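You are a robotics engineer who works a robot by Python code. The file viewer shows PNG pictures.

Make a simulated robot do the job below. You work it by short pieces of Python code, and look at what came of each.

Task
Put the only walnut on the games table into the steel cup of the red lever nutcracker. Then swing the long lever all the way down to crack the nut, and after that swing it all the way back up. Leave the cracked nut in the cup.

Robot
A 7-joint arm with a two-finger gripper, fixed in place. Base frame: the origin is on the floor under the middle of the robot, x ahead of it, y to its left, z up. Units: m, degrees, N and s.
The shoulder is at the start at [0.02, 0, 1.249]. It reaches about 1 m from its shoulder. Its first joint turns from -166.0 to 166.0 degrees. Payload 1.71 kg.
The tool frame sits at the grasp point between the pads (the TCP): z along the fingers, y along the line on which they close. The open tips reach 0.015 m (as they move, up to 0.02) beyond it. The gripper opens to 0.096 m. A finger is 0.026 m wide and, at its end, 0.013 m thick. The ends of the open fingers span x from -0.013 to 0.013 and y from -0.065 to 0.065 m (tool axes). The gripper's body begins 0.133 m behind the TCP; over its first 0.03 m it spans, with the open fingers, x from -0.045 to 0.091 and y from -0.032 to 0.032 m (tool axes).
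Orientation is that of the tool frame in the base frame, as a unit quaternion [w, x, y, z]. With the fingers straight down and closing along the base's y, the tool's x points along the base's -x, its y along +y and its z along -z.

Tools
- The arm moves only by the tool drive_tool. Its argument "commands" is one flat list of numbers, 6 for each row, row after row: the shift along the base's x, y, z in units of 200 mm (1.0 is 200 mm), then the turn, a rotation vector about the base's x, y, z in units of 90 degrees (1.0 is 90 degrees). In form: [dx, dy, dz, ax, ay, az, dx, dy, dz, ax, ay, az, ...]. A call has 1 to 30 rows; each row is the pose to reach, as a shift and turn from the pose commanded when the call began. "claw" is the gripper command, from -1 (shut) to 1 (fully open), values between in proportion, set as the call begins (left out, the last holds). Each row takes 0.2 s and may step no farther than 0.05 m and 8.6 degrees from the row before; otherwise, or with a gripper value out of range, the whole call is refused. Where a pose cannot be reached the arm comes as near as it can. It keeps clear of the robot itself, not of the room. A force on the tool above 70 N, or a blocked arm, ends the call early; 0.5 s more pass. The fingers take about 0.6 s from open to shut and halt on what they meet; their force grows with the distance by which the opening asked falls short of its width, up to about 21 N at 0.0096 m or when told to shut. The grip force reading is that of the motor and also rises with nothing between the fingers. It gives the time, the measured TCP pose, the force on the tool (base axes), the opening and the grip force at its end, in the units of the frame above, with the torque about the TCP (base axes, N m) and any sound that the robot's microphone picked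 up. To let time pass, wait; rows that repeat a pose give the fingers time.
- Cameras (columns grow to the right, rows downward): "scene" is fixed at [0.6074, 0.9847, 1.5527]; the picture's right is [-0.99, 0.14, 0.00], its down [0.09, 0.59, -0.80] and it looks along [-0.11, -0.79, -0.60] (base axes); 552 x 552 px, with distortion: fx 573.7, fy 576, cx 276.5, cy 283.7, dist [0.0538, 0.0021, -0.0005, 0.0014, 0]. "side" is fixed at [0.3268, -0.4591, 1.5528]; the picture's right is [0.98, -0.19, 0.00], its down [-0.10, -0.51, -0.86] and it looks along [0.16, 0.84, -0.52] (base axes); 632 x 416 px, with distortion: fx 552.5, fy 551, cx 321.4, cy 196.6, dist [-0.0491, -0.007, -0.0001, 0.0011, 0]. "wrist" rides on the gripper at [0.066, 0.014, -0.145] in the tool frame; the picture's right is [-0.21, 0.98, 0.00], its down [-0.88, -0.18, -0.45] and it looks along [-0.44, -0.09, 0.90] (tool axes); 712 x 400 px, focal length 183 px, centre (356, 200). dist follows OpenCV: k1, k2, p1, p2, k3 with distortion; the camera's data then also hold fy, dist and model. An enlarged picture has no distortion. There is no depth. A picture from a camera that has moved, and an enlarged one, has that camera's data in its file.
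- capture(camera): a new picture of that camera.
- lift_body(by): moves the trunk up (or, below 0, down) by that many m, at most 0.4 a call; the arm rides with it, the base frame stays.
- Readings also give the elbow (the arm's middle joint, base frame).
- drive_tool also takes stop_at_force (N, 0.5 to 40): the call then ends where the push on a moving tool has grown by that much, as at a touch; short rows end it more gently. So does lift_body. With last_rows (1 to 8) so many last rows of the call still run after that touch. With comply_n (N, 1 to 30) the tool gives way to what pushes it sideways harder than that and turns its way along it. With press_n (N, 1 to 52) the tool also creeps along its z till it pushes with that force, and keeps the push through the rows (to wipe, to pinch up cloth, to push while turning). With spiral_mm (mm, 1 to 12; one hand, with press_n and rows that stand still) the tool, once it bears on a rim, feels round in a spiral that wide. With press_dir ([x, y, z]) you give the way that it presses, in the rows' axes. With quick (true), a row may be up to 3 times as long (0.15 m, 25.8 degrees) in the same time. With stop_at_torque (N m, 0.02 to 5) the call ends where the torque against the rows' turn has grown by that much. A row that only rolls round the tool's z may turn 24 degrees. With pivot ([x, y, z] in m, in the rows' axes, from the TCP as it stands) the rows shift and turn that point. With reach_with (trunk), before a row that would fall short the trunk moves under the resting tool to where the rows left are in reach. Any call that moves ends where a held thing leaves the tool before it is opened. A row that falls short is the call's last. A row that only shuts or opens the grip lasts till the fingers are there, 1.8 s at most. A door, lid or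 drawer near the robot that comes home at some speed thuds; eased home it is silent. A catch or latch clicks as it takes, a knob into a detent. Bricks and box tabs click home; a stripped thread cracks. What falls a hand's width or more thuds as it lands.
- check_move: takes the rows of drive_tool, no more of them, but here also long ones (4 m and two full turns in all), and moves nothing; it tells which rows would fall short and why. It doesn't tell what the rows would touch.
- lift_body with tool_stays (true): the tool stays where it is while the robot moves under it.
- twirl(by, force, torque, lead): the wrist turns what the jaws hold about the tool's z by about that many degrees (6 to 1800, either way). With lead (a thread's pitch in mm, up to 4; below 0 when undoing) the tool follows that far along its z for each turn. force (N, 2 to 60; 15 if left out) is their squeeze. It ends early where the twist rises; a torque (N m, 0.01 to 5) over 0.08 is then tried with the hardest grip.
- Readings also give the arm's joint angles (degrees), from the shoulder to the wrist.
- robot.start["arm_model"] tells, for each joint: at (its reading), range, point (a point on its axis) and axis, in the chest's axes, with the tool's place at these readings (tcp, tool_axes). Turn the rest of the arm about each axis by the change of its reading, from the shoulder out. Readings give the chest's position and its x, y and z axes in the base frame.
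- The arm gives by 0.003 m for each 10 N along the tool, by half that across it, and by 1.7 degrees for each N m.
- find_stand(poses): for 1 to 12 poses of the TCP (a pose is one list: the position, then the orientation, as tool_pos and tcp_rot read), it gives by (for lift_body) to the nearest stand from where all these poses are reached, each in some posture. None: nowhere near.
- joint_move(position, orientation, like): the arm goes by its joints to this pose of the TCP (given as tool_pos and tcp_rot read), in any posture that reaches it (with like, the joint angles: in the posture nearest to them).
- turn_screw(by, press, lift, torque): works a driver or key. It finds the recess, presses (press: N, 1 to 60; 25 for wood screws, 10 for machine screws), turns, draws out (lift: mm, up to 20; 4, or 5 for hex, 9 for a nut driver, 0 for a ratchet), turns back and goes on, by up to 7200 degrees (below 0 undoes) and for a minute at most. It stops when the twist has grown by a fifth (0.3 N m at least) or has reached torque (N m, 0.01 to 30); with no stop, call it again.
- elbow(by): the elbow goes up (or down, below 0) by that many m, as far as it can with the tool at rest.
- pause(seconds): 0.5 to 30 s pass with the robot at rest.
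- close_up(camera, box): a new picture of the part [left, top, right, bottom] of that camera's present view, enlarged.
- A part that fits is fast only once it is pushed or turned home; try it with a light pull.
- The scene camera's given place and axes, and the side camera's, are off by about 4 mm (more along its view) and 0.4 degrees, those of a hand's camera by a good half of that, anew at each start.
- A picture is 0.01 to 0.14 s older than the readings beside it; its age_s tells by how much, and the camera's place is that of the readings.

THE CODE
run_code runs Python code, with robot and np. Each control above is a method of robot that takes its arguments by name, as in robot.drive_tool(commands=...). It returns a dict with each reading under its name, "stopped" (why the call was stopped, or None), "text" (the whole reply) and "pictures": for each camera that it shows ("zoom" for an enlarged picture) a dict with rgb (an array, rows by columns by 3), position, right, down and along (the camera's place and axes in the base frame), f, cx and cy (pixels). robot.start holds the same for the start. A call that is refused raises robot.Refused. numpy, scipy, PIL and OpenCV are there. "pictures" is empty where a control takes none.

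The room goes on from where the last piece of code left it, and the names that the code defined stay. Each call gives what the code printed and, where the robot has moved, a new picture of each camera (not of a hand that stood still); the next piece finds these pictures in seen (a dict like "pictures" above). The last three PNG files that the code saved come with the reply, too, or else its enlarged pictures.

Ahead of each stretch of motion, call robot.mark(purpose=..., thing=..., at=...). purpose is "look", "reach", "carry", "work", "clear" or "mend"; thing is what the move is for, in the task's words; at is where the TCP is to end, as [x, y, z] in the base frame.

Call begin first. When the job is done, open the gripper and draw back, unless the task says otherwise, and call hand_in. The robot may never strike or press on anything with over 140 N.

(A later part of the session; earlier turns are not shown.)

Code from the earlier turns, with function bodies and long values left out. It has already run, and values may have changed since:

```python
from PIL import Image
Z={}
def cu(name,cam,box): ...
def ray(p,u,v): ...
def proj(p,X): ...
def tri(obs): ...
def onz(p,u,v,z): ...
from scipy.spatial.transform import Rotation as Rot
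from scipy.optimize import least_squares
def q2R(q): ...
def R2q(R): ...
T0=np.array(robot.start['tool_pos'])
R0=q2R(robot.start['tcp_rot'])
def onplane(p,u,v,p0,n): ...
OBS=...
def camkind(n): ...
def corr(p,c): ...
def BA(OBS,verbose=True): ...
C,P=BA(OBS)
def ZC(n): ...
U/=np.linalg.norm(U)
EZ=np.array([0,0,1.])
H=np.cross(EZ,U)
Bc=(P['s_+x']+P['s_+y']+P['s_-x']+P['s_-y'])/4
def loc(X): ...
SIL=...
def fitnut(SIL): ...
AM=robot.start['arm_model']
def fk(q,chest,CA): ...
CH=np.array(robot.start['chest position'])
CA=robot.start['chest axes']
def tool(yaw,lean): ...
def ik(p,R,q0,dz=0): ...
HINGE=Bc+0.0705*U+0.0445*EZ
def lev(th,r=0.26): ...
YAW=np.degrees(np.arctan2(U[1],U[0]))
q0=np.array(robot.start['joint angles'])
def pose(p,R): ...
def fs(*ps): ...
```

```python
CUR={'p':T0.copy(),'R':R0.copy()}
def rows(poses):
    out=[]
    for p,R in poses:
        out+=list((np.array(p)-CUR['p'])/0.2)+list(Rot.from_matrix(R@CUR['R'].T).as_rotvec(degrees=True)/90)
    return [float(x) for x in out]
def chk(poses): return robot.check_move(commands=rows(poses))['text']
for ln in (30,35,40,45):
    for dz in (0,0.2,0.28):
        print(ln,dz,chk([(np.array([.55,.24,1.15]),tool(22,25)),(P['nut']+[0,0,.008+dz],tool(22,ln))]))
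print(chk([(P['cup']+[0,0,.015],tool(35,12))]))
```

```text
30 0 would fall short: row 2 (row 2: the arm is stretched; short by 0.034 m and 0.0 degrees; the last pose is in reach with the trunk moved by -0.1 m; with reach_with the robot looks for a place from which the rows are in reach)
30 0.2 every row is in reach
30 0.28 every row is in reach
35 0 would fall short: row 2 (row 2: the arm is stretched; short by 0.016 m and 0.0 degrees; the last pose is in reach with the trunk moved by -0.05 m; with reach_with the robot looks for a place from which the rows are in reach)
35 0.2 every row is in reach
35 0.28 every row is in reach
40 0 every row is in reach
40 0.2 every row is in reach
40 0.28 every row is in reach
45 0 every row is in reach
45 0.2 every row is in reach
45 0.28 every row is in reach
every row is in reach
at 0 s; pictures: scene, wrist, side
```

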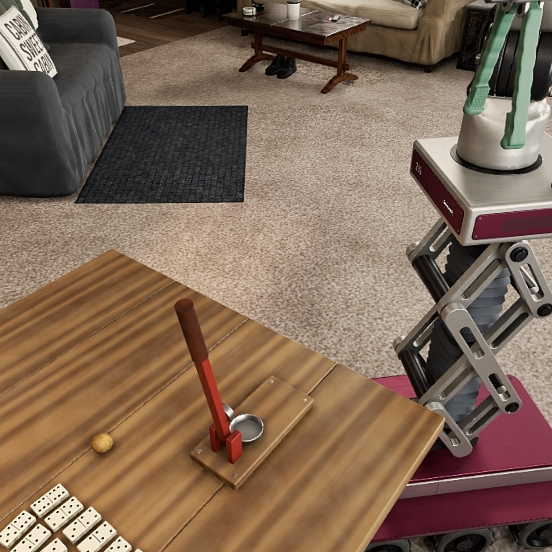

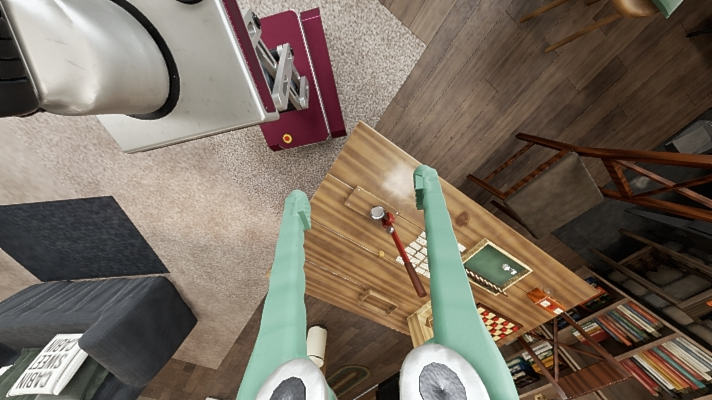

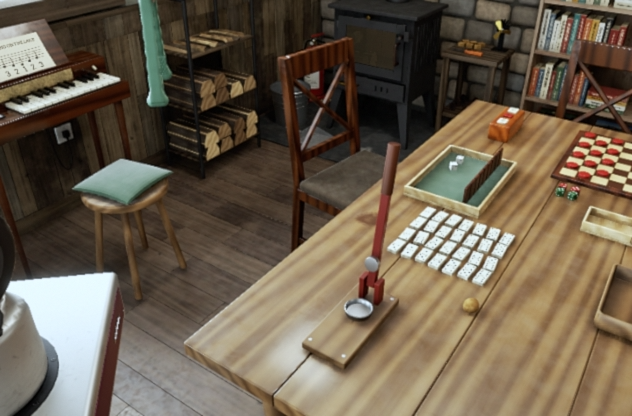

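```python
from scipy.spatial.transform import Slerp
from math import comb
def bez(ctrl,s):
    n=len(ctrl)-1
    return sum(comb(n,i)*(1-s)**(n-i)*s**i*np.array(c) for i,c in enumerate(ctrl))
def path(ctrl,R1,n,ease=True):
    ctrl=[CUR['p']]+list(ctrl)
    ss=np.linspace(0,1,400);pts=np.array([bez(ctrl,s) for s in ss]);L=np.r_[0,np.cumsum(np.linalg.norm(np.diff(pts,axis=0),axis=1))]
    sl=Slerp([0,1],Rot.from_matrix([CUR['R'],R1]));out=[]
    for i in range(1,n+1):
        t=i/n;e=(0.75*(1-np.cos(np.pi*t))/2+0.25*t) if ease else t
        e=min(e,1.0)
        out.append((bez(ctrl,np.interp(e*L[-1],L,ss)),sl(e).as_matrix()))
    return out
def sync(r): CUR['p']=np.array(r['tool_pos']);CUR['R']=q2R(r['tcp_rot'])
LAST={}
def go(poses,**kw):
    r=robot.drive_tool(commands=rows(poses),**kw);LAST.update(r)
    if r['stopped']: sync(r)
    else: CUR['p'],CUR['R']=np.array(poses[-1][0]),poses[-1][1]
    print(r['text']);print('aim',poses[-1][0],'rot err',Rot.from_matrix(q2R(r['tcp_rot'])@poses[-1][1].T).as_rotvec(degrees=True).round(2))
    return r
RN=tool(19,33)
PRE=P['nut']+np.array([-0.032*np.cos(np.radians(22)),-0.032*np.sin(np.radians(22)),0.07])
robot.mark(purpose='reach',thing='walnut',at=[float(x) for x in P['nut']-0.009*RN[:,2]])
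r=robot.lift_body(by=-0.18);print(r['text']);sync(r)
pp=path([[0.45,0.17,1.08],[0.68,0.27,0.98],PRE],RN,21)
print(chk(pp))
for p,R in pp[::2]: print(p,loc(p))
```

```text
clock: 2.8
tool_pos: [0.2452, 0.3361, 1.1072]
tcp_rot: [0.0, -0.001, 1.0, 0.001]
wrist_force: [-0.3, -1.2, -0.3]
moment: [-0.01, 0.03, 0.01]
grip_width: 0.0959
finger_force: 0.0
joint angles: [-60.8, 4.0, -2.1, 109.8, -0.6, 65.7, 58.9]
elbow: [0.0549, 0.0528, 1.4708]
trunk travel left (down, up): [-0.148, 0.238]
chest position: [0.0177, 0.0007, 1.0691]
chest axes: [[0.9999, 0.0002, -0.0166], [-0.0002, 1.0, -0.0001], [0.0166, 0.0001, 0.9999]]
every row is in reach
[0.2533 0.3297 1.1061] [-0.2229  0.2012  0.3358]
[0.283  0.3085 1.1014] [-0.2166  0.1653  0.3311]
[0.3313 0.2816 1.0918] [-0.2013  0.1122  0.3215]
[0.397  0.2577 1.0748] [-0.1715  0.049   0.3044]
[0.4745 0.2454 1.0486] [-0.125  -0.0142  0.2783]
[0.5546 0.2484 1.0136] [-0.066  -0.0685  0.2433]
[0.6284 0.2635 0.9723] [-0.003  -0.1097  0.202 ]
[0.6895 0.2844 0.9284] [ 0.0551 -0.1379  0.1581]
[0.7348 0.3046 0.8869] [ 0.1015 -0.1554  0.1166]
[0.7638 0.3198 0.8535] [ 0.1328 -0.165   0.0831]
[0.7783 0.3282 0.8333] [ 0.1491 -0.1693  0.063 ]
at 3 s; pictures: scene, wrist, side
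```

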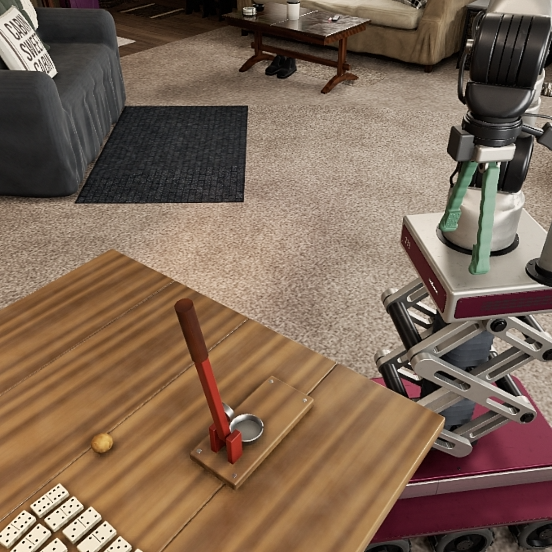

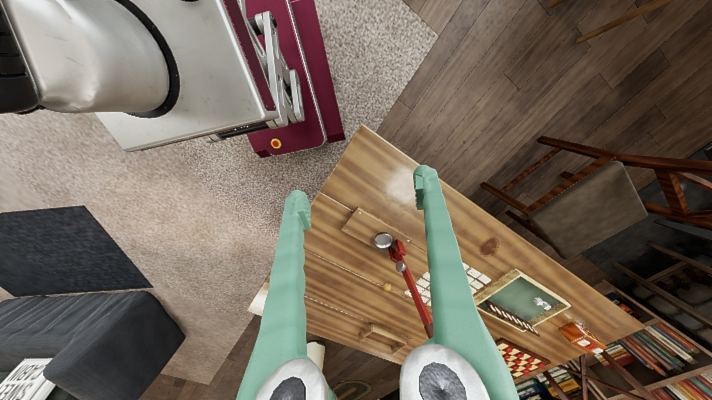

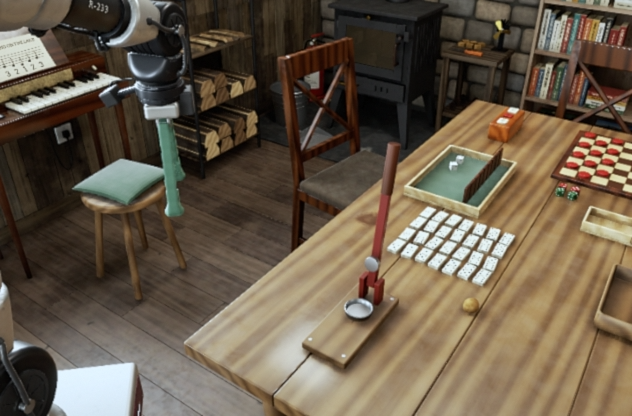

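```python
cu('w5','wrist',[300,200,478,300])
r=go(pp,claw=0.3)
cu('w6','wrist',[267,130,445,230])
cu('w7','wrist',[440,20,712,300])
```

```text
w5 (400, 712, 3) {'position': array([0.1786, 0.3512, 1.2504]), 'right': array([0.206 , 0.9785, 0.0019]), 'down': array([ 0.8762, -0.1854,  0.4448]), 'along': array([ 0.4357, -0.0899, -0.8956]), 'f': 731.6, 'cx': 224.0, 'cy': 0.0, 'age_s': 0.035}
clock: 8.0
tool_pos: [0.7758, 0.3288, 0.8322]
tcp_rot: [0.279, -0.158, 0.946, 0.048]
wrist_force: [-0.1, 0.5, -0.9]
moment: [0.01, -0.01, -0.02]
grip_width: 0.0622
finger_force: 0.0
joint angles: [-27.4, 62.0, -5.2, 64.0, 1.2, 20.4, 6.3]
elbow: [0.3504, 0.1701, 1.2249]
joints allow a turn about the tool's z of: [200.0, -210.0]
trunk travel left (down, up): [-0.148, 0.238]
chest position: [0.0178, 0.0007, 1.0691]
chest axes: [[0.9999, 0.0001, -0.0166], [-0.0002, 1.0, 0.0], [0.0166, 0.0, 0.9999]]
aim [0.7783 0.3282 0.8333] rot err [0.11 0.15 0.01]
w6 (400, 712, 3) {'position': array([0.6448, 0.2988, 0.9156]), 'right': array([-0.1566,  0.9811,  0.1139]), 'down': array([ 0.5276, -0.0143,  0.8494]), 'along': array([ 0.8349,  0.1931, -0.5154]), 'f': 731.6, 'cx': 356.0, 'cy': 280.0, 'age_s': 0.048}
w7 (400, 712, 3) {'position': array([0.6448, 0.2988, 0.9156]), 'right': array([-0.1566,  0.9811,  0.1139]), 'down': array([ 0.5276, -0.0143,  0.8494]), 'along': array([ 0.8349,  0.1931, -0.5154]), 'f': 261.3, 'cx': 203.4, 'cy': 257.1, 'age_s': 0.048}
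at 8 s; pictures: scene, wrist, side, w5.png, w6.png, w7.png
```

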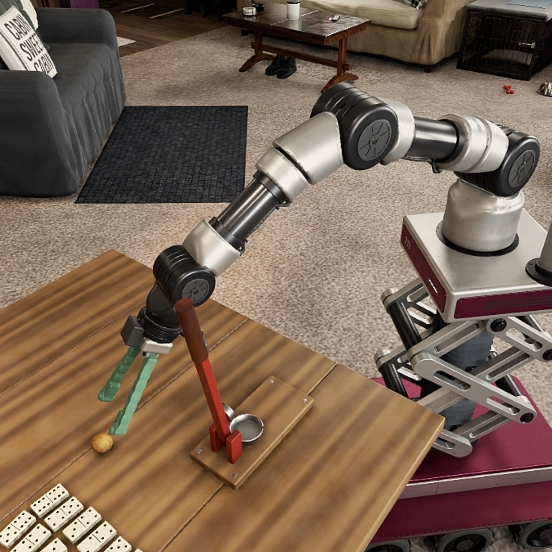

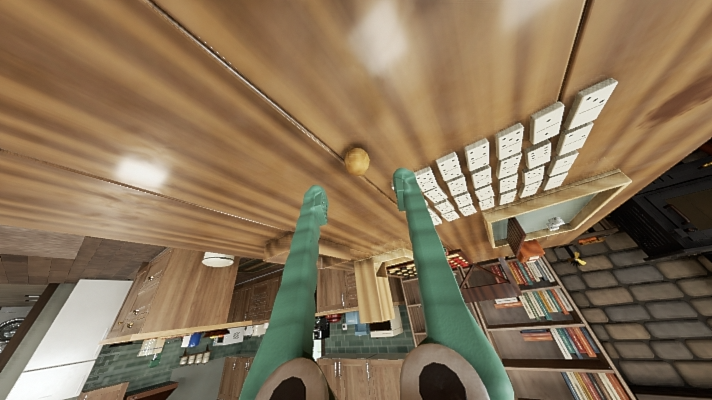

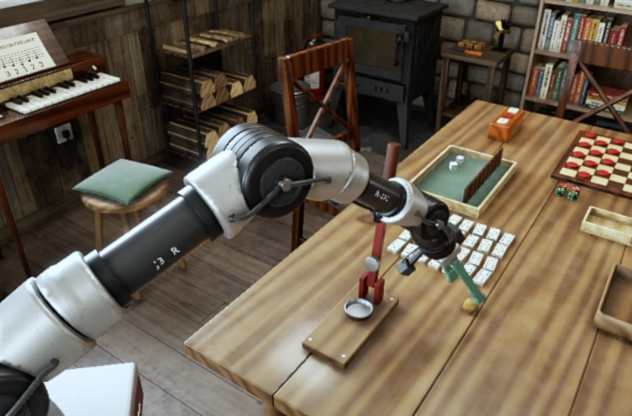

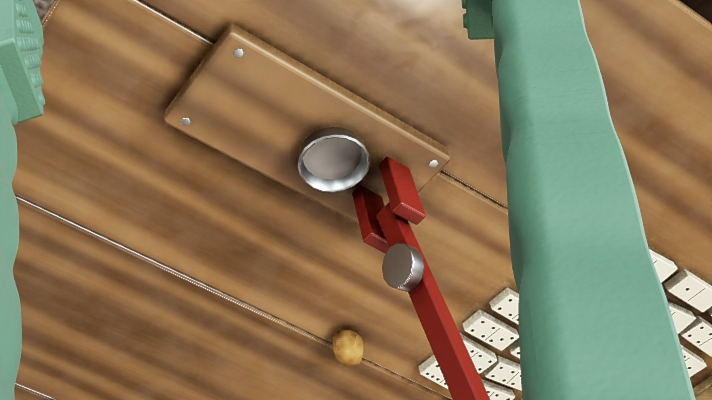

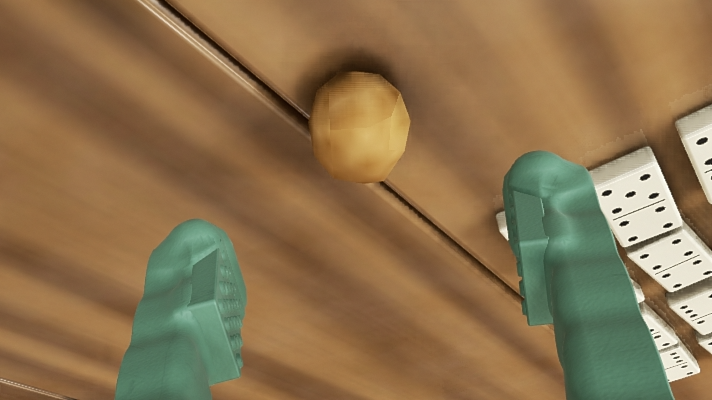

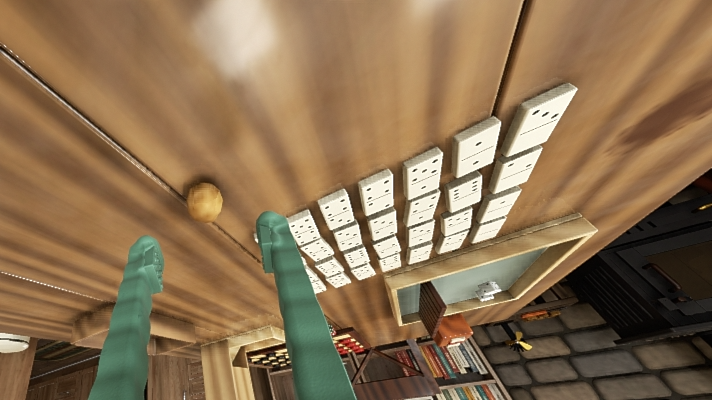

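```python
OBS['nut']+=[('w5',347.7,347),('w6',359.5,127)]
OBS['s_-y']+=[('w5',185.5,121.5)];OBS['s_-x']+=[('w5',239,53.5)];OBS['s_+y']+=[('w5',433.7,163.5)];OBS['cup']+=[('w5',333.5,163)];OBS['pad']+=[('w5',397,265.5)]
print('predicted',proj(ZC('w6'),P['nut']))
C,P=BA(OBS)
SIL['w6']=[(309,121),(316,93),(330,78),(352,70),(378,74),(401,92),(410,121),(406,149),(384,180),(361,184),(333,179),(312,152)]
fitnut(SIL)
cu('a8','scene',[65,370,157,462])
cu('b8','side',[412,252,518,322])
Tm=np.array(LAST['tool_pos']);Rm=q2R(LAST['tcp_rot'])
from PIL import ImageDraw
def overlay(n,Tm,Rm,w,extra=()):
    im=Image.fromarray(Z[n]['rgb']).convert('RGB');d=ImageDraw.Draw(im)
    for s in (-1,1):
        for y,col in ((w/2,'red'),(w/2+0.013,'blue')):
            pts=[tuple(proj(ZC(n),Tm+Rm@[x,s*y,z])) for x,z in [(-.013,0),(.013,0),(.013,.018),(-.013,.018),(-.013,0)]]
            d.line(pts,fill=col)
    for X in extra:
        u,v=proj(ZC(n),X);d.line([u-5,v,u+5,v],fill='cyan');d.line([u,v-5,u,v+5],fill='cyan')
    im.save(n+'o.png')
for n in ('a8','b8','w6'): overlay(n,Tm,Rm,0.0622,[P['nut']])
```

```text
predicted [351.1626 135.6432]
cost 10.815575411680356 43
[[ 1.5312  1.4307 -2.6405]
 [ 0.3679 -0.4941  4.5569]
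 [-1.6573  0.2953  2.1925]] [[-0.0678  0.0175 -0.1867]
 [ 0.1051  0.0973 -0.1285]
 [ 0.2396  0.223   0.1532]]
s_-y [0.5106 0.2512 0.7681] [2.0622 1.7263 2.1923]
s_-x [0.4573 0.3052 0.7682] [1.9538 1.7038 2.2025]
s_+x [0.6477 0.387  0.7681] [2.1996 1.7845 2.1895]
s_+y [0.5943 0.4412 0.7682] [2.0544 1.7413 2.1777]
cup [0.5669 0.3605 0.7794] [2.0949 1.7438 2.2306]
nut [0.8072 0.3429 0.7605] [2.554  1.7963 2.1004]
top [0.6413 0.432  1.1089] [1.8306 1.6837 1.5998]
pad [0.5974 0.3899 0.8646] [2.1204 1.7564 2.1188]
corner [0.2136 0.3604 0.748 ] [1.8504 1.8016 2.5136]
seam [0.3719 0.2022 0.7477] [2.0234 1.8203 2.4589]
35.237662410991206 [35.321  30.7986 34.1579] 5.130244304887955 [-0.0761  0.222   0.3917  0.339  -0.245   0.0264  0.4246  0.1882 -0.4878
 -0.174  -0.0612  0.2453]
a8 (552, 552, 3) {'position': array([0.6074, 0.9847, 1.5527]), 'right': array([-0.9899,  0.1415,  0.    ]), 'down': array([ 0.085 ,  0.5949, -0.7993]), 'along': array([-0.1131, -0.7912, -0.601 ]), 'f': 3468.5, 'cx': 1270.2, 'cy': -515.5, 'age_s': 0.063}
b8 (415, 632, 3) {'position': array([ 0.3268, -0.4591,  1.5528]), 'right': array([ 0.9814, -0.1919,  0.    ]), 'down': array([-0.0988, -0.5055, -0.8571]), 'along': array([ 0.1645,  0.8412, -0.5151]), 'f': 3221.6, 'cx': -526.1, 'cy': -324.5, 'age_s': 0.077}
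at 8 s; pictures: a8o.png, b8o.png, w6o.png
```

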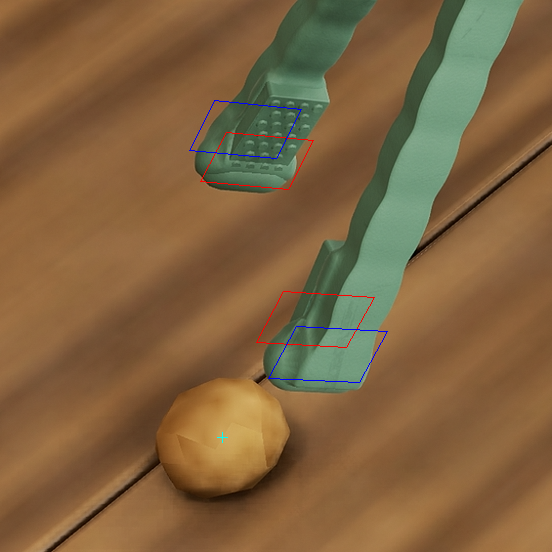

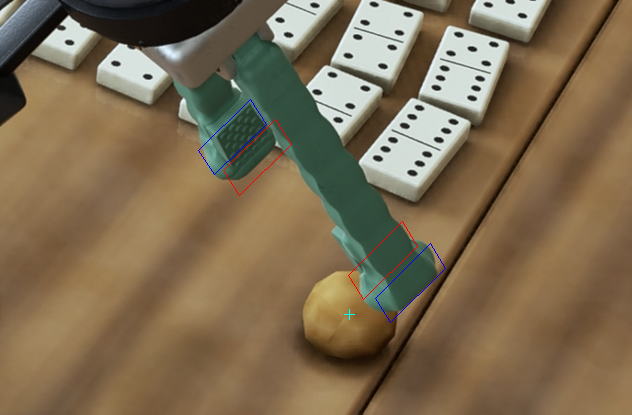

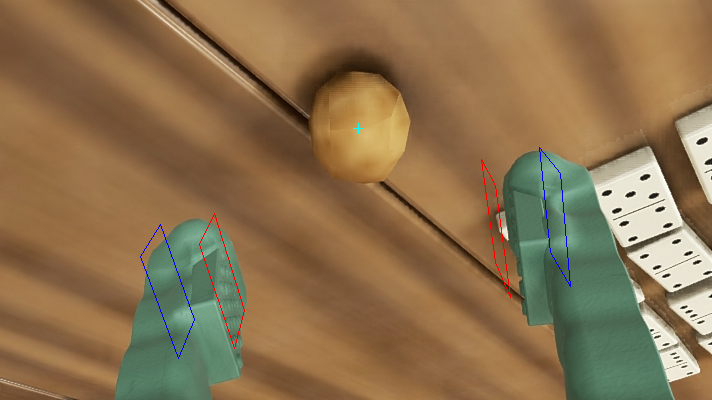

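```python
# pad observations: (picture,u,v, sx, sy, end, stateindex)
STATES=[(Tm,Rm),(T0,R0)]
PADS=[('w6',217,250,1,-1,1,0),('w6',213,300,1,-1,0,0),('w6',239,378,-1,-1,0,0),('w6',513,191,1,1,1,0),('w6',521,240,1,1,0,0),('w6',527,325,-1,1,0,0),
('a8',272,97,-1,-1,0,0),('a8',329,103,1,-1,0,0),('a8',229,152,-1,-1,1,0),('a8',288,159,1,-1,1,0),
('f1',161,112,-1,-1,0,1),('f1',240,109,1,-1,0,1),('f1',125,220,-1,-1,1,1),('f1',203,218,1,-1,1,1),
('f2',360,50,-1,1,0,1),('f2',373,140,-1,1,1,1),
('f3',148,335,-1,-1,0,1),('f3',121,259,1,-1,0,1),('f3',125,213,1,-1,1,1),('f3',551,260,-1,1,0,1),('f3',547,183,1,1,0,1),('f3',545,131,1,1,1,1)]
def camkind(n): return {'f1':0,'f2':1,'f3':2}.get(n,{'a':0,'b':1,'w':2}.get(n[0]))
def BA2(OBS,PADS,STATES):
    names=list(OBS);ns=len(STATES);n0=18+3*len(names)
    x0=np.concatenate([np.zeros(18)]+[tri(OBS[k])[0] for k in names]+[[0.0085]]+[[.03,.03,-.018,.006,0,0,0]]*ns)
    sig=np.array([[.003,.003,.005]+[np.radians(.3)]*3]*2+[[.0018,.0018,.003]+[np.radians(.18)]*3]).ravel()
    def res(x):
        C=x[:18].reshape(3,6);X=dict(zip(names,x[18:n0].reshape(-1,3)));a=x[n0];S=x[n0+1:].reshape(ns,7)
        r=[x[:18]/sig,S[:,4:].ravel()/0.0007]
        for k in names:
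            for n,u,v in OBS[k]:
                q=corr(Z[n],C[camkind(n)]);dep=(X[k]-q['position'])@q['along']
                s=0.0004 if k.startswith('s_') or k=='top' else 0.0007
                if n[0]=='w': s=np.hypot(s,0.002*dep)
                r.append((proj(q,X[k])-[u,v])/q['f']*dep/s)
        for n,u,v,sx,sy,e,si in PADS:
            T,R=STATES[si];Y=T+R@[sx*a,sy*S[si,e],S[si,2+e]]+(S[si,4:] if camkind(n)<2 else 0)
            q=corr(Z[n],C[camkind(n)]);dep=(Y-q['position'])@q['along']
            r.append((proj(q,Y)-[u,v])/q['f']*dep/0.0005)
        zs=np.array([X[k][2] for k in names if k.startswith('s_')])
        r.append((zs-zs.mean())/0.0002); r.append([(X['corner'][2]-X['seam'][2])/0.0007])
        return np.concatenate(r)
    s=least_squares(res,x0,x_scale=0.001)
    cov=np.linalg.inv(s.jac.T@s.jac);sd=np.sqrt(np.diag(cov))[18:n0].reshape(-1,3)
    C=s.x[:18].reshape(3,6);X=dict(zip(names,s.x[18:n0].reshape(-1,3)))
    print('cost',s.cost,len(s.fun)-len(x0));print(C[:,:3]*1000,np.degrees(C[:,3:]));print(s.x[n0],s.x[n0+1:].reshape(ns,7))
    for k,d in zip(names,sd):print(k,X[k],d*1000)
    return C,X
C,P=BA2(OBS,PADS,STATES)
for n in ('a8','b8','w6'): overlay(n,Tm,Rm,0.0622,[P['nut']])
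```

```text
cost 18.71741236418885 78
[[ 2.3136 -0.039  -2.9305]
 [ 0.3065 -0.0034 -2.2376]
 [-4.1295 -0.2107  1.3669]] [[-0.0125 -0.0626 -0.2978]
 [ 0.0505  0.0932 -0.2102]
 [ 0.1686  0.0998  0.0148]]
0.008835497839878324 [[ 0.0292  0.0333 -0.0173  0.0074 -0.0002 -0.0002  0.0001]
 [ 0.0416  0.048  -0.0252  0.0003  0.0003  0.0001 -0.0004]]
s_-y [0.5104 0.2473 0.7673] [0.932  0.8004 2.287 ]
s_-x [0.4565 0.3012 0.7674] [0.8577 0.7749 2.2956]
s_+x [0.6478 0.3838 0.7673] [1.0728 0.7853 2.2751]
s_+y [0.594  0.4378 0.7674] [1.0196 0.8029 2.2849]
cup [0.5668 0.3571 0.7788] [1.0255 0.8611 2.3251]
nut [0.808  0.3399 0.7595] [1.3918 0.7593 2.136 ]
top [0.6413 0.4296 1.1094] [0.8612 0.8408 1.6224]
pad [0.5973 0.3868 0.8643] [1.2074 1.1934 2.3327]
corner [0.2125 0.3561 0.7475] [0.9194 1.0143 2.6171]
seam [0.3713 0.1979 0.7472] [0.9568 1.0164 2.5707]
at 8 s; pictures: a8o.png, b8o.png, w6o.png
```

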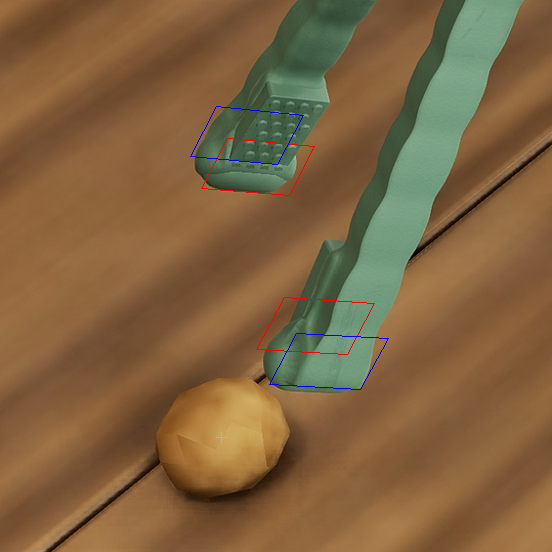

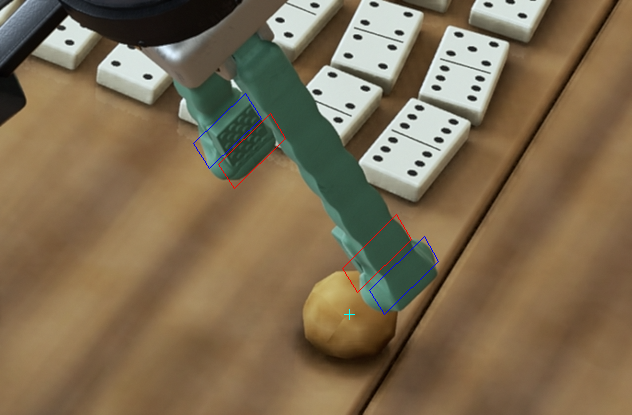

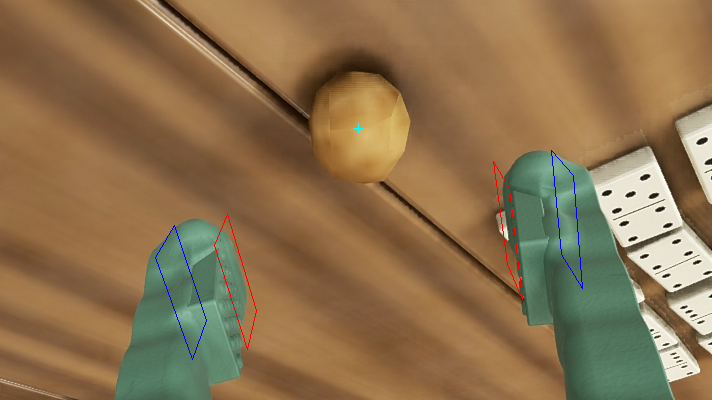

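```python
def plane(n,a,b):
    o,d1=ray(ZC(n),*a);_,d2=ray(ZC(n),*b);nn=np.cross(d1,d2);return o,nn/np.linalg.norm(nn)
o,nn=plane('a3',(552,31),(0,479))
for uv in [(160,0),(308,117),(383,182),(520,299)]: print(onplane(ZC('w6'),*uv,o,nn))
for uv in [(256,414),(511,0)]: print(onplane(ZC('b4'),*uv,o,nn))
CUR['p']=Tm.copy()
G=P['nut']-RN@np.array([0.0025,0,0.0075]);print(G)
r=go(path([G+[-0.006,-0.002,0.025],G],RN,7))
cu('w8','wrist',[282,140,430,223])
cu('a9','scene',[56,396,148,488])
cu('b9','side',[418,271,524,341])
```

```text
[0.7774 0.2828 0.7443]
[0.8093 0.325  0.7539]
[0.8439 0.3558 0.7506]
[0.9388 0.4443 0.745 ]
[0.7535 0.2596 0.7448]
[0.9444 0.4503 0.7454]
[0.8061 0.3392 0.7672]
clock: 9.7
tool_pos: [0.8053, 0.3375, 0.7704]
tcp_rot: [0.279, -0.158, 0.946, 0.047]
wrist_force: [-2.3, 0.7, 3.4]
moment: [-0.04, -0.03, -0.06]
grip_width: 0.0617
finger_force: 0.1
joint angles: [-26.6, 73.6, -5.1, 49.2, 1.2, 23.7, 6.6]
elbow: [0.3755, 0.1744, 1.1457]
joints allow a turn about the tool's z of: [190.0, -200.0]
trunk travel left (down, up): [-0.148, 0.238]
chest position: [0.0176, 0.0001, 1.0692]
chest axes: [[0.9999, 0.0001, -0.0159], [-0.0001, 1.0, 0.0001], [0.0159, -0.0001, 0.9999]]
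aim [0.8061 0.3392 0.7672] rot err [-0.    0.14 -0.02]
w8 (400, 712, 3) {'position': array([0.673 , 0.3073, 0.8553]), 'right': array([-0.1543,  0.9815,  0.1138]), 'down': array([ 0.526 , -0.0159,  0.8503]), 'along': array([ 0.8363,  0.191 , -0.5138]), 'f': 879.9, 'cx': 356.0, 'cy': 289.0, 'age_s': 0.026}
a9 (552, 552, 3) {'position': array([0.6074, 0.9847, 1.5527]), 'right': array([-0.9899,  0.1415,  0.    ]), 'down': array([ 0.085 ,  0.5949, -0.7993]), 'along': array([-0.1131, -0.7912, -0.601 ]), 'f': 3474.6, 'cx': 1324.6, 'cy': -671.3, 'age_s': 0.108}
b9 (415, 632, 3) {'position': array([ 0.3268, -0.4591,  1.5528]), 'right': array([ 0.9814, -0.1919,  0.    ]), 'down': array([-0.0988, -0.5055, -0.8571]), 'along': array([ 0.1645,  0.8412, -0.5151]), 'f': 3209.6, 'cx': -559.2, 'cy': -434.5, 'age_s': 0.055}
at 10 s; pictures: scene, wrist, side, w8.png, a9.png, b9.png
```

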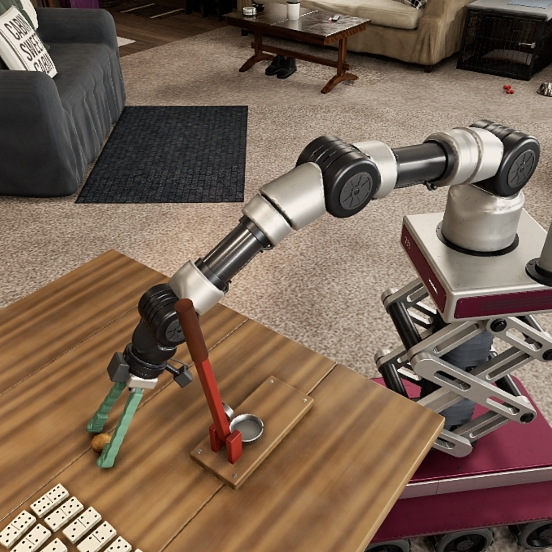

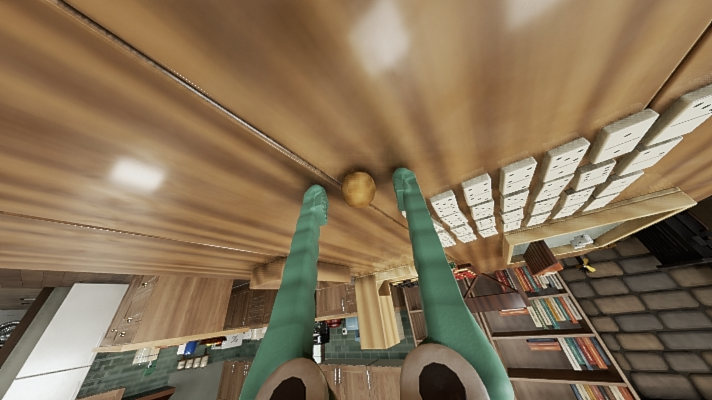

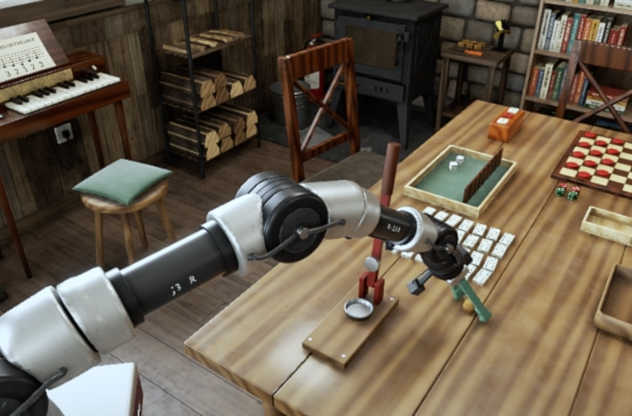

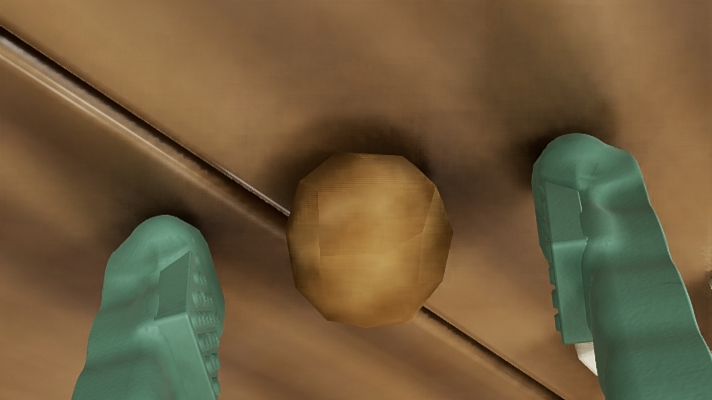

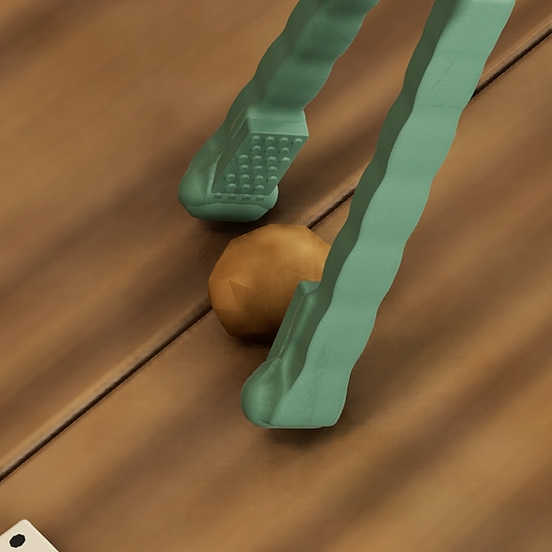

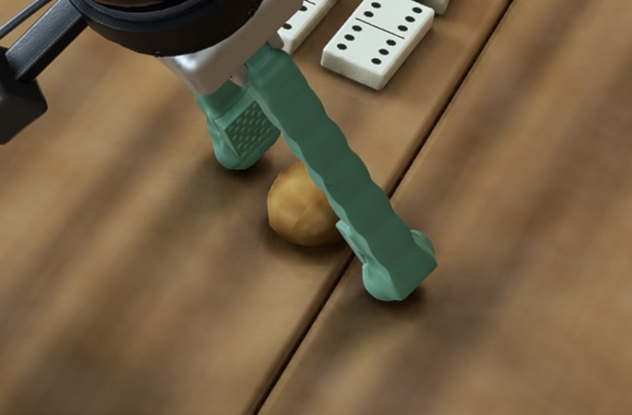

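```python
Tm=np.array(LAST['tool_pos']);Rm=q2R(LAST['tcp_rot'])
o,d=ray(ZC('w8'),369,240)
for z in (0.760,0.763,0.766): print(z,Rm.T@(o+d*(z-o[2])/d[2]-Tm))
G2=CUR['p']+[0.0005,0.0005,0.0038]
r=go([(G2,RN),(G2,RN),(G2,RN)],claw=-0.52)
cu('w9','wrist',[282,140,430,223])
cu('a10','scene',[56,396,148,488])
cu('b10','side',[418,271,524,341])
```

```text
0.76 [ 0.0025 -0.0004  0.0107]
0.763 [ 0.0046 -0.0001  0.0058]
0.766 [0.0067 0.0003 0.0009]
clock: 10.4
tool_pos: [0.8053, 0.3393, 0.7711]
tcp_rot: [0.278, -0.158, 0.946, 0.047]
wrist_force: [0.1, -0.7, 1.0]
mean force: [0.05, -0.94, 0.18]
moment: [-0.01, -0.01, 0.0]
grip_width: 0.0269
finger_force: 7.2
joint angles: [-26.6, 73.6, -5.1, 48.9, 1.2, 24.1, 6.7]
elbow: [0.3778, 0.1746, 1.1458]
joints allow a turn about the tool's z of: [190.0, -200.0]
trunk travel left (down, up): [-0.148, 0.238]
chest position: [0.0184, 0.0004, 1.0686]
chest axes: [[0.9999, 0.0001, -0.0167], [-0.0001, 1.0, -0.0001], [0.0167, 0.0001, 0.9999]]
aim [0.8066 0.3397 0.771 ] rot err [-0.02  0.24 -0.02]
w9 (400, 712, 3) {'position': array([0.6764, 0.3083, 0.8569]), 'right': array([-0.1549,  0.9816,  0.1117]), 'down': array([ 0.5292, -0.013 ,  0.8483]), 'along': array([ 0.8341,  0.1906, -0.5175]), 'f': 879.9, 'cx': 356.0, 'cy': 289.0, 'age_s': 0.04}
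a10 (552, 552, 3) {'position': array([0.6074, 0.9847, 1.5527]), 'right': array([-0.9899,  0.1415,  0.    ]), 'down': array([ 0.085 ,  0.5949, -0.7993]), 'along': array([-0.1131, -0.7912, -0.601 ]), 'f': 3474.6, 'cx': 1324.6, 'cy': -671.3, 'age_s': 0.055}
b10 (415, 632, 3) {'position': array([ 0.3268, -0.4591,  1.5528]), 'right': array([ 0.9814, -0.1919,  0.    ]), 'down': array([-0.0988, -0.5055, -0.8571]), 'along': array([ 0.1645,  0.8412, -0.5151]), 'f': 3209.6, 'cx': -559.2, 'cy': -434.5, 'age_s': 0.069}
at 10 s; pictures: scene, wrist, side, w9.png, a10.png, b10.png
```

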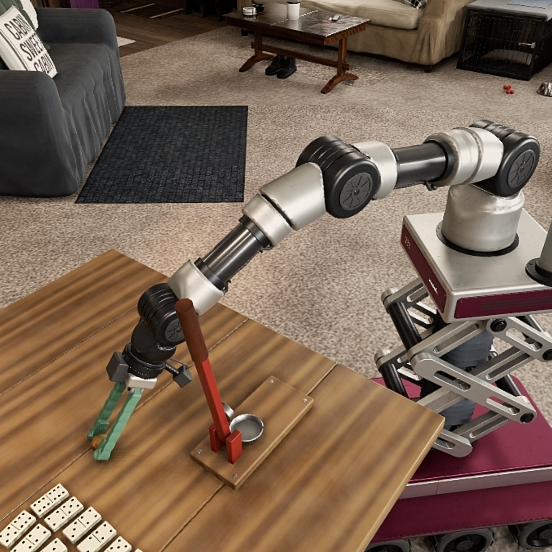

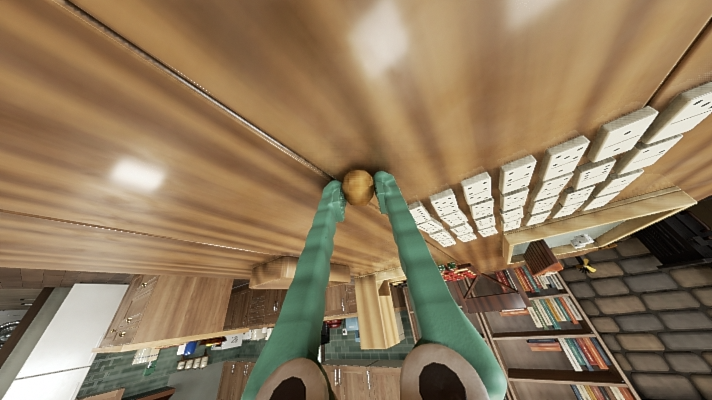

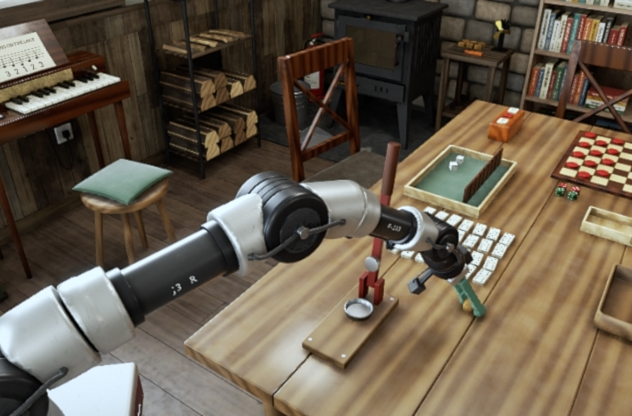

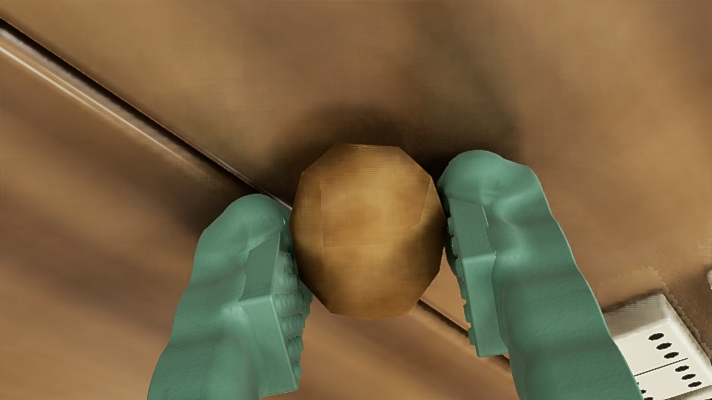

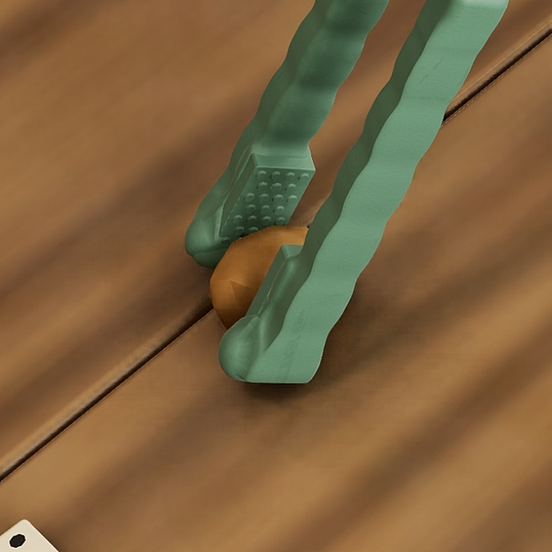

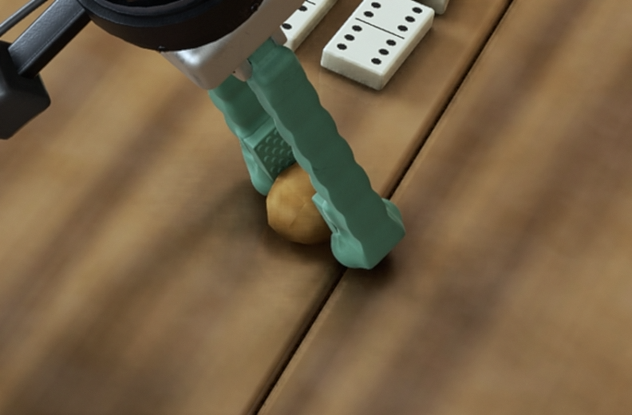

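```python
def frame():
    global U,H,Bc,HINGE,YAW
    U=(P['s_+x']+P['s_+y']-P['s_-x']-P['s_-y'])/2;U[2]=0;U/=np.linalg.norm(U);H=np.cross(EZ,U)
    Bc=(P['s_+x']+P['s_+y']+P['s_-x']+P['s_-y'])/4
    HINGE=Bc+0.0705*U+0.0445*EZ;YAW=np.degrees(np.arctan2(U[1],U[0]))
frame()
def W(u,h,z): return Bc+u*U+h*H+z*EZ
NUT_T=np.array([0.003,0,0.009])
RC=tool(YAW-2,25)
HOV=W(0.0195,0,0.046)-RC@NUT_T
robot.mark(purpose='carry',thing='walnut',at=[float(x) for x in HOV-[0,0,0.02]])
pp=path([W(0.165,-0.182,0.10),W(-0.02,-0.15,0.10),W(0.005,-0.005,0.10),HOV],RC,16)
print(chk(pp))
for p,R in pp: print(loc(p))
r=go(pp)
cu('w10','wrist',[267,130,445,230])
cu('a11','scene',[195,372,287,464])
cu('b11','side',[308,258,414,328])
```

```text
every row is in reach
[ 0.1771 -0.1813  0.0109]
[ 0.1731 -0.1809  0.0222]
[ 0.1648 -0.1795  0.0361]
[ 0.1511 -0.1761  0.0505]
[ 0.1326 -0.1702  0.0637]
[ 0.1108 -0.1609  0.0745]
[ 0.0876 -0.148   0.0828]
[ 0.0648 -0.1313  0.0885]
[ 0.0445 -0.1112  0.0915]
[ 0.0284 -0.0885  0.0919]
[ 0.0176 -0.0649  0.0898]
[ 0.0121 -0.0425  0.0854]
[ 0.0111 -0.0235  0.079 ]
[ 0.0131 -0.0095  0.0709]
[ 0.0162 -0.002   0.0621]
[0.0184 0.     0.0554]
clock: 14.1
tool_pos: [0.5652, 0.3542, 0.8235]
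tcp_rot: [0.203, -0.357, 0.908, 0.082]
wrist_force: [-0.4, -1.2, -0.9]
moment: [0.0, 0.02, -0.03]
grip_width: 0.0269
finger_force: 6.8
joint angles: [-26.4, 45.3, 7.6, 102.1, -2.9, 7.4, -9.7]
elbow: [0.2982, 0.1436, 1.326]
joints allow a turn about the tool's z of: [250.0, -220.0]
trunk travel left (down, up): [-0.148, 0.238]
chest position: [0.0184, 0.0003, 1.0686]
chest axes: [[0.9999, 0.0001, -0.0166], [-0.0001, 1.0, 0.0001], [0.0166, -0.0001, 0.9999]]
aim [0.5652 0.3555 0.8228] rot err [ 0.37 -0.06  0.15]
w10 (400, 712, 3) {'position': array([0.4665, 0.2816, 0.9263]), 'right': array([-0.5284,  0.8441,  0.0913]), 'down': array([0.5693, 0.2724, 0.7757]), 'along': array([ 0.6299,  0.4619, -0.6244]), 'f': 731.6, 'cx': 356.0, 'cy': 280.0, 'age_s': 0.045}
a11 (552, 552, 3) {'position': array([0.6074, 0.9847, 1.5527]), 'right': array([-0.9899,  0.1415,  0.    ]), 'down': array([ 0.085 ,  0.5949, -0.7993]), 'along': array([-0.1131, -0.7912, -0.601 ]), 'f': 3447.0, 'cx': 489.0, 'cy': -524.8, 'age_s': 0.093}
b11 (415, 632, 3) {'position': array([ 0.3268, -0.4591,  1.5528]), 'right': array([ 0.9814, -0.1919,  0.    ]), 'down': array([-0.0988, -0.5055, -0.8571]), 'along': array([ 0.1645,  0.8412, -0.5151]), 'f': 3245.8, 'cx': 82.7, 'cy': -362.1, 'age_s': 0.107}
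at 14 s; pictures: scene, wrist, side, w10.png, a11.png, b11.png
```

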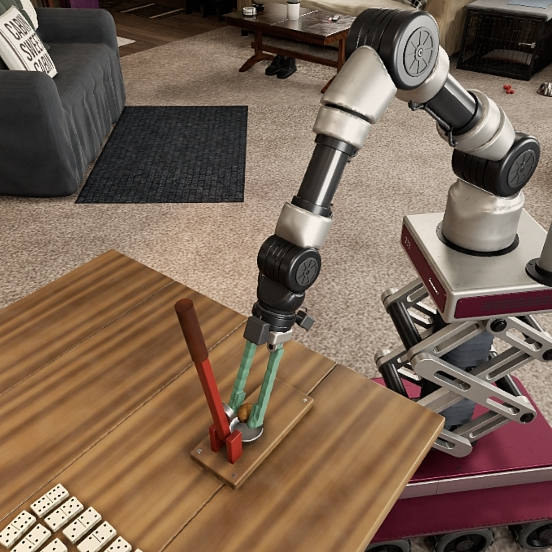

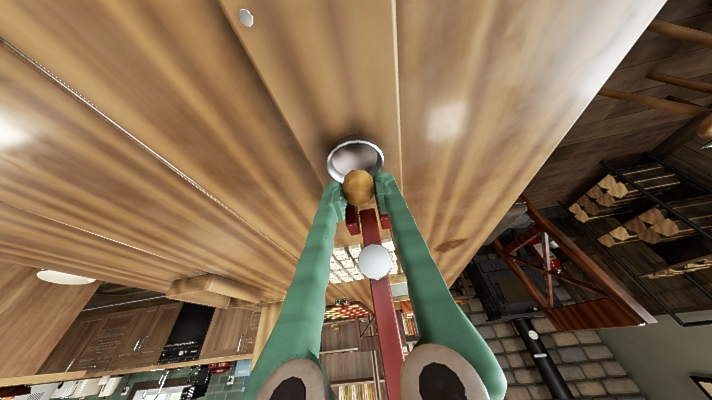

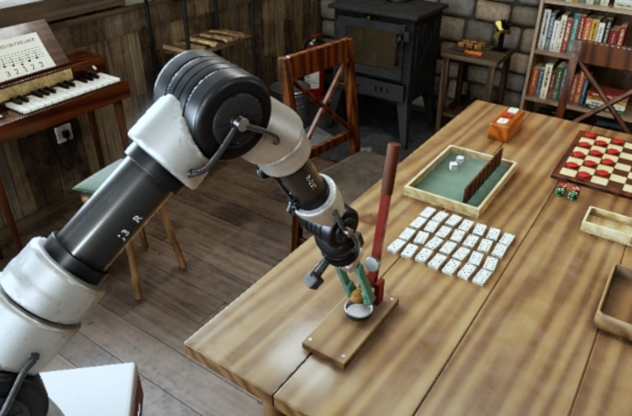

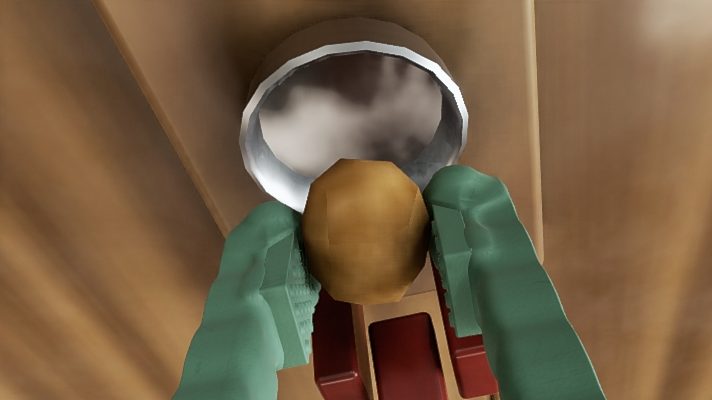

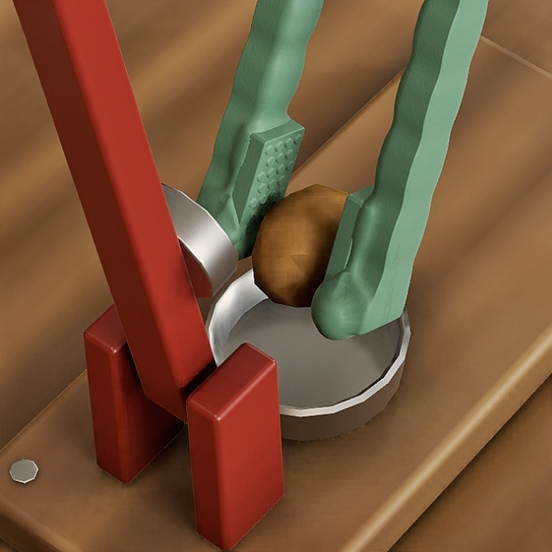

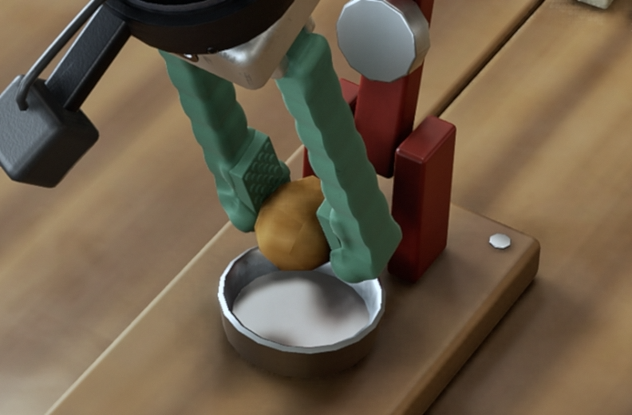

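```python
Tm=np.array(LAST['tool_pos']);Rm=q2R(LAST['tcp_rot'])
def fitrim(n,uvs,rad=0.0286):
    def res(x): return [np.linalg.norm((onz(ZC(n),*uv,x[2])-x)[:2])-rad for uv in uvs]
    s=least_squares(res,P['cup'],x_scale=.001);return s.x,np.abs(s.fun).max()
cr,e=fitrim('w10',[(239,140),(246,105),(263,81),(290,59),(328,44),(367,41),(404,47),(437,64),(459,89),(468,115),(467,144),(458,163),(247,171),(268,195)])
print('rim from wrist',cr,loc(cr),e)
nh,e=tri([(ZC('w10'),365,231),(ZC('a11'),313,245),(ZC('b11'),301,223)]);print(nh,loc(nh),e,Rm.T@(nh-Tm))
cu('w11','wrist',[230,235,524,400])
print(proj(ZC('w11'),P['pad']))
```

```text
rim from wrist [0.5644 0.3535 0.7837] [ 0.0164 -0.0009  0.0164] 0.0002625677754674663
[0.5647 0.3545 0.8135] [ 0.0173 -0.0004  0.0462] [1.1356 0.93   0.656 ] [0.0045 0.0005 0.0089]
w11 (400, 712, 3) {'position': array([0.4665, 0.2816, 0.9263]), 'right': array([-0.5284,  0.8441,  0.0913]), 'down': array([0.5693, 0.2724, 0.7757]), 'along': array([ 0.6299,  0.4619, -0.6244]), 'f': 443.0, 'cx': 305.1, 'cy': -84.4, 'age_s': 0.045}
[352.2349  62.4671]
at 14 s; pictures: w11.png
```

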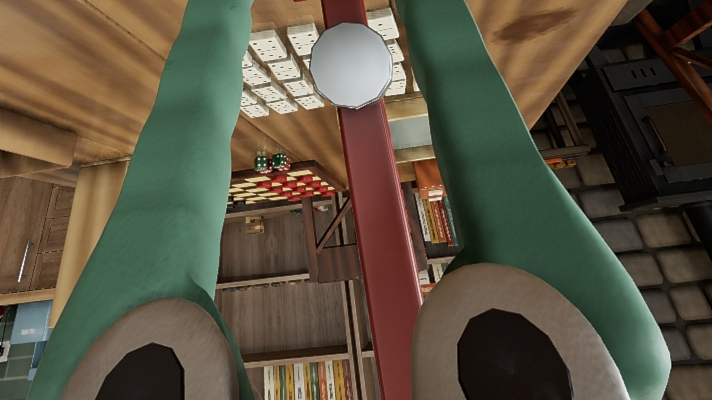

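```python
PL=CUR['p']+0.0028*U+0.0003*H;PL[2]=0.8005
r=go(path([PL],RC,5),stop_at_force=3)
cu('w12','wrist',[282,140,430,223])
cu('a12','scene',[195,372,287,464])
cu('b12','side',[308,258,414,328])
```

```text
clock: 15.5
tool_pos: [0.5684, 0.3549, 0.8008]
tcp_rot: [0.203, -0.357, 0.908, 0.082]
wrist_force: [0.4, 0.0, -0.3]
moment: [0.01, -0.06, -0.01]
grip_width: 0.0269
finger_force: 6.3
joint angles: [-26.7, 48.0, 7.2, 101.3, -2.9, 5.4, -9.7]
elbow: [0.3096, 0.1499, 1.3108]
joints allow a turn about the tool's z of: [250.0, -220.0]
trunk travel left (down, up): [-0.148, 0.238]
chest position: [0.0186, 0.0005, 1.0686]
chest axes: [[0.9999, 0.0001, -0.0168], [-0.0001, 1.0, -0.0001], [0.0168, 0.0001, 0.9999]]
aim [0.567  0.3577 0.8005] rot err [ 0.37 -0.06  0.15]
w12 (400, 712, 3) {'position': array([0.4684, 0.2834, 0.9026]), 'right': array([-0.5299,  0.843 ,  0.0923]), 'down': array([0.5693, 0.2729, 0.7755]), 'along': array([ 0.6286,  0.4635, -0.6245]), 'f': 879.9, 'cx': 356.0, 'cy': 289.0, 'age_s': 0.027}
a12 (552, 552, 3) {'position': array([0.6074, 0.9847, 1.5527]), 'right': array([-0.9899,  0.1415,  0.    ]), 'down': array([ 0.085 ,  0.5949, -0.7993]), 'along': array([-0.1131, -0.7912, -0.601 ]), 'f': 3447.0, 'cx': 489.0, 'cy': -524.8, 'age_s': 0.042}
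b12 (415, 632, 3) {'position': array([ 0.3268, -0.4591,  1.5528]), 'right': array([ 0.9814, -0.1919,  0.    ]), 'down': array([-0.0988, -0.5055, -0.8571]), 'along': array([ 0.1645,  0.8412, -0.5151]), 'f': 3245.8, 'cx': 82.7, 'cy': -362.1, 'age_s': 0.056}
at 15 s; pictures: scene, wrist, side, w12.png, a12.png, b12.png
```

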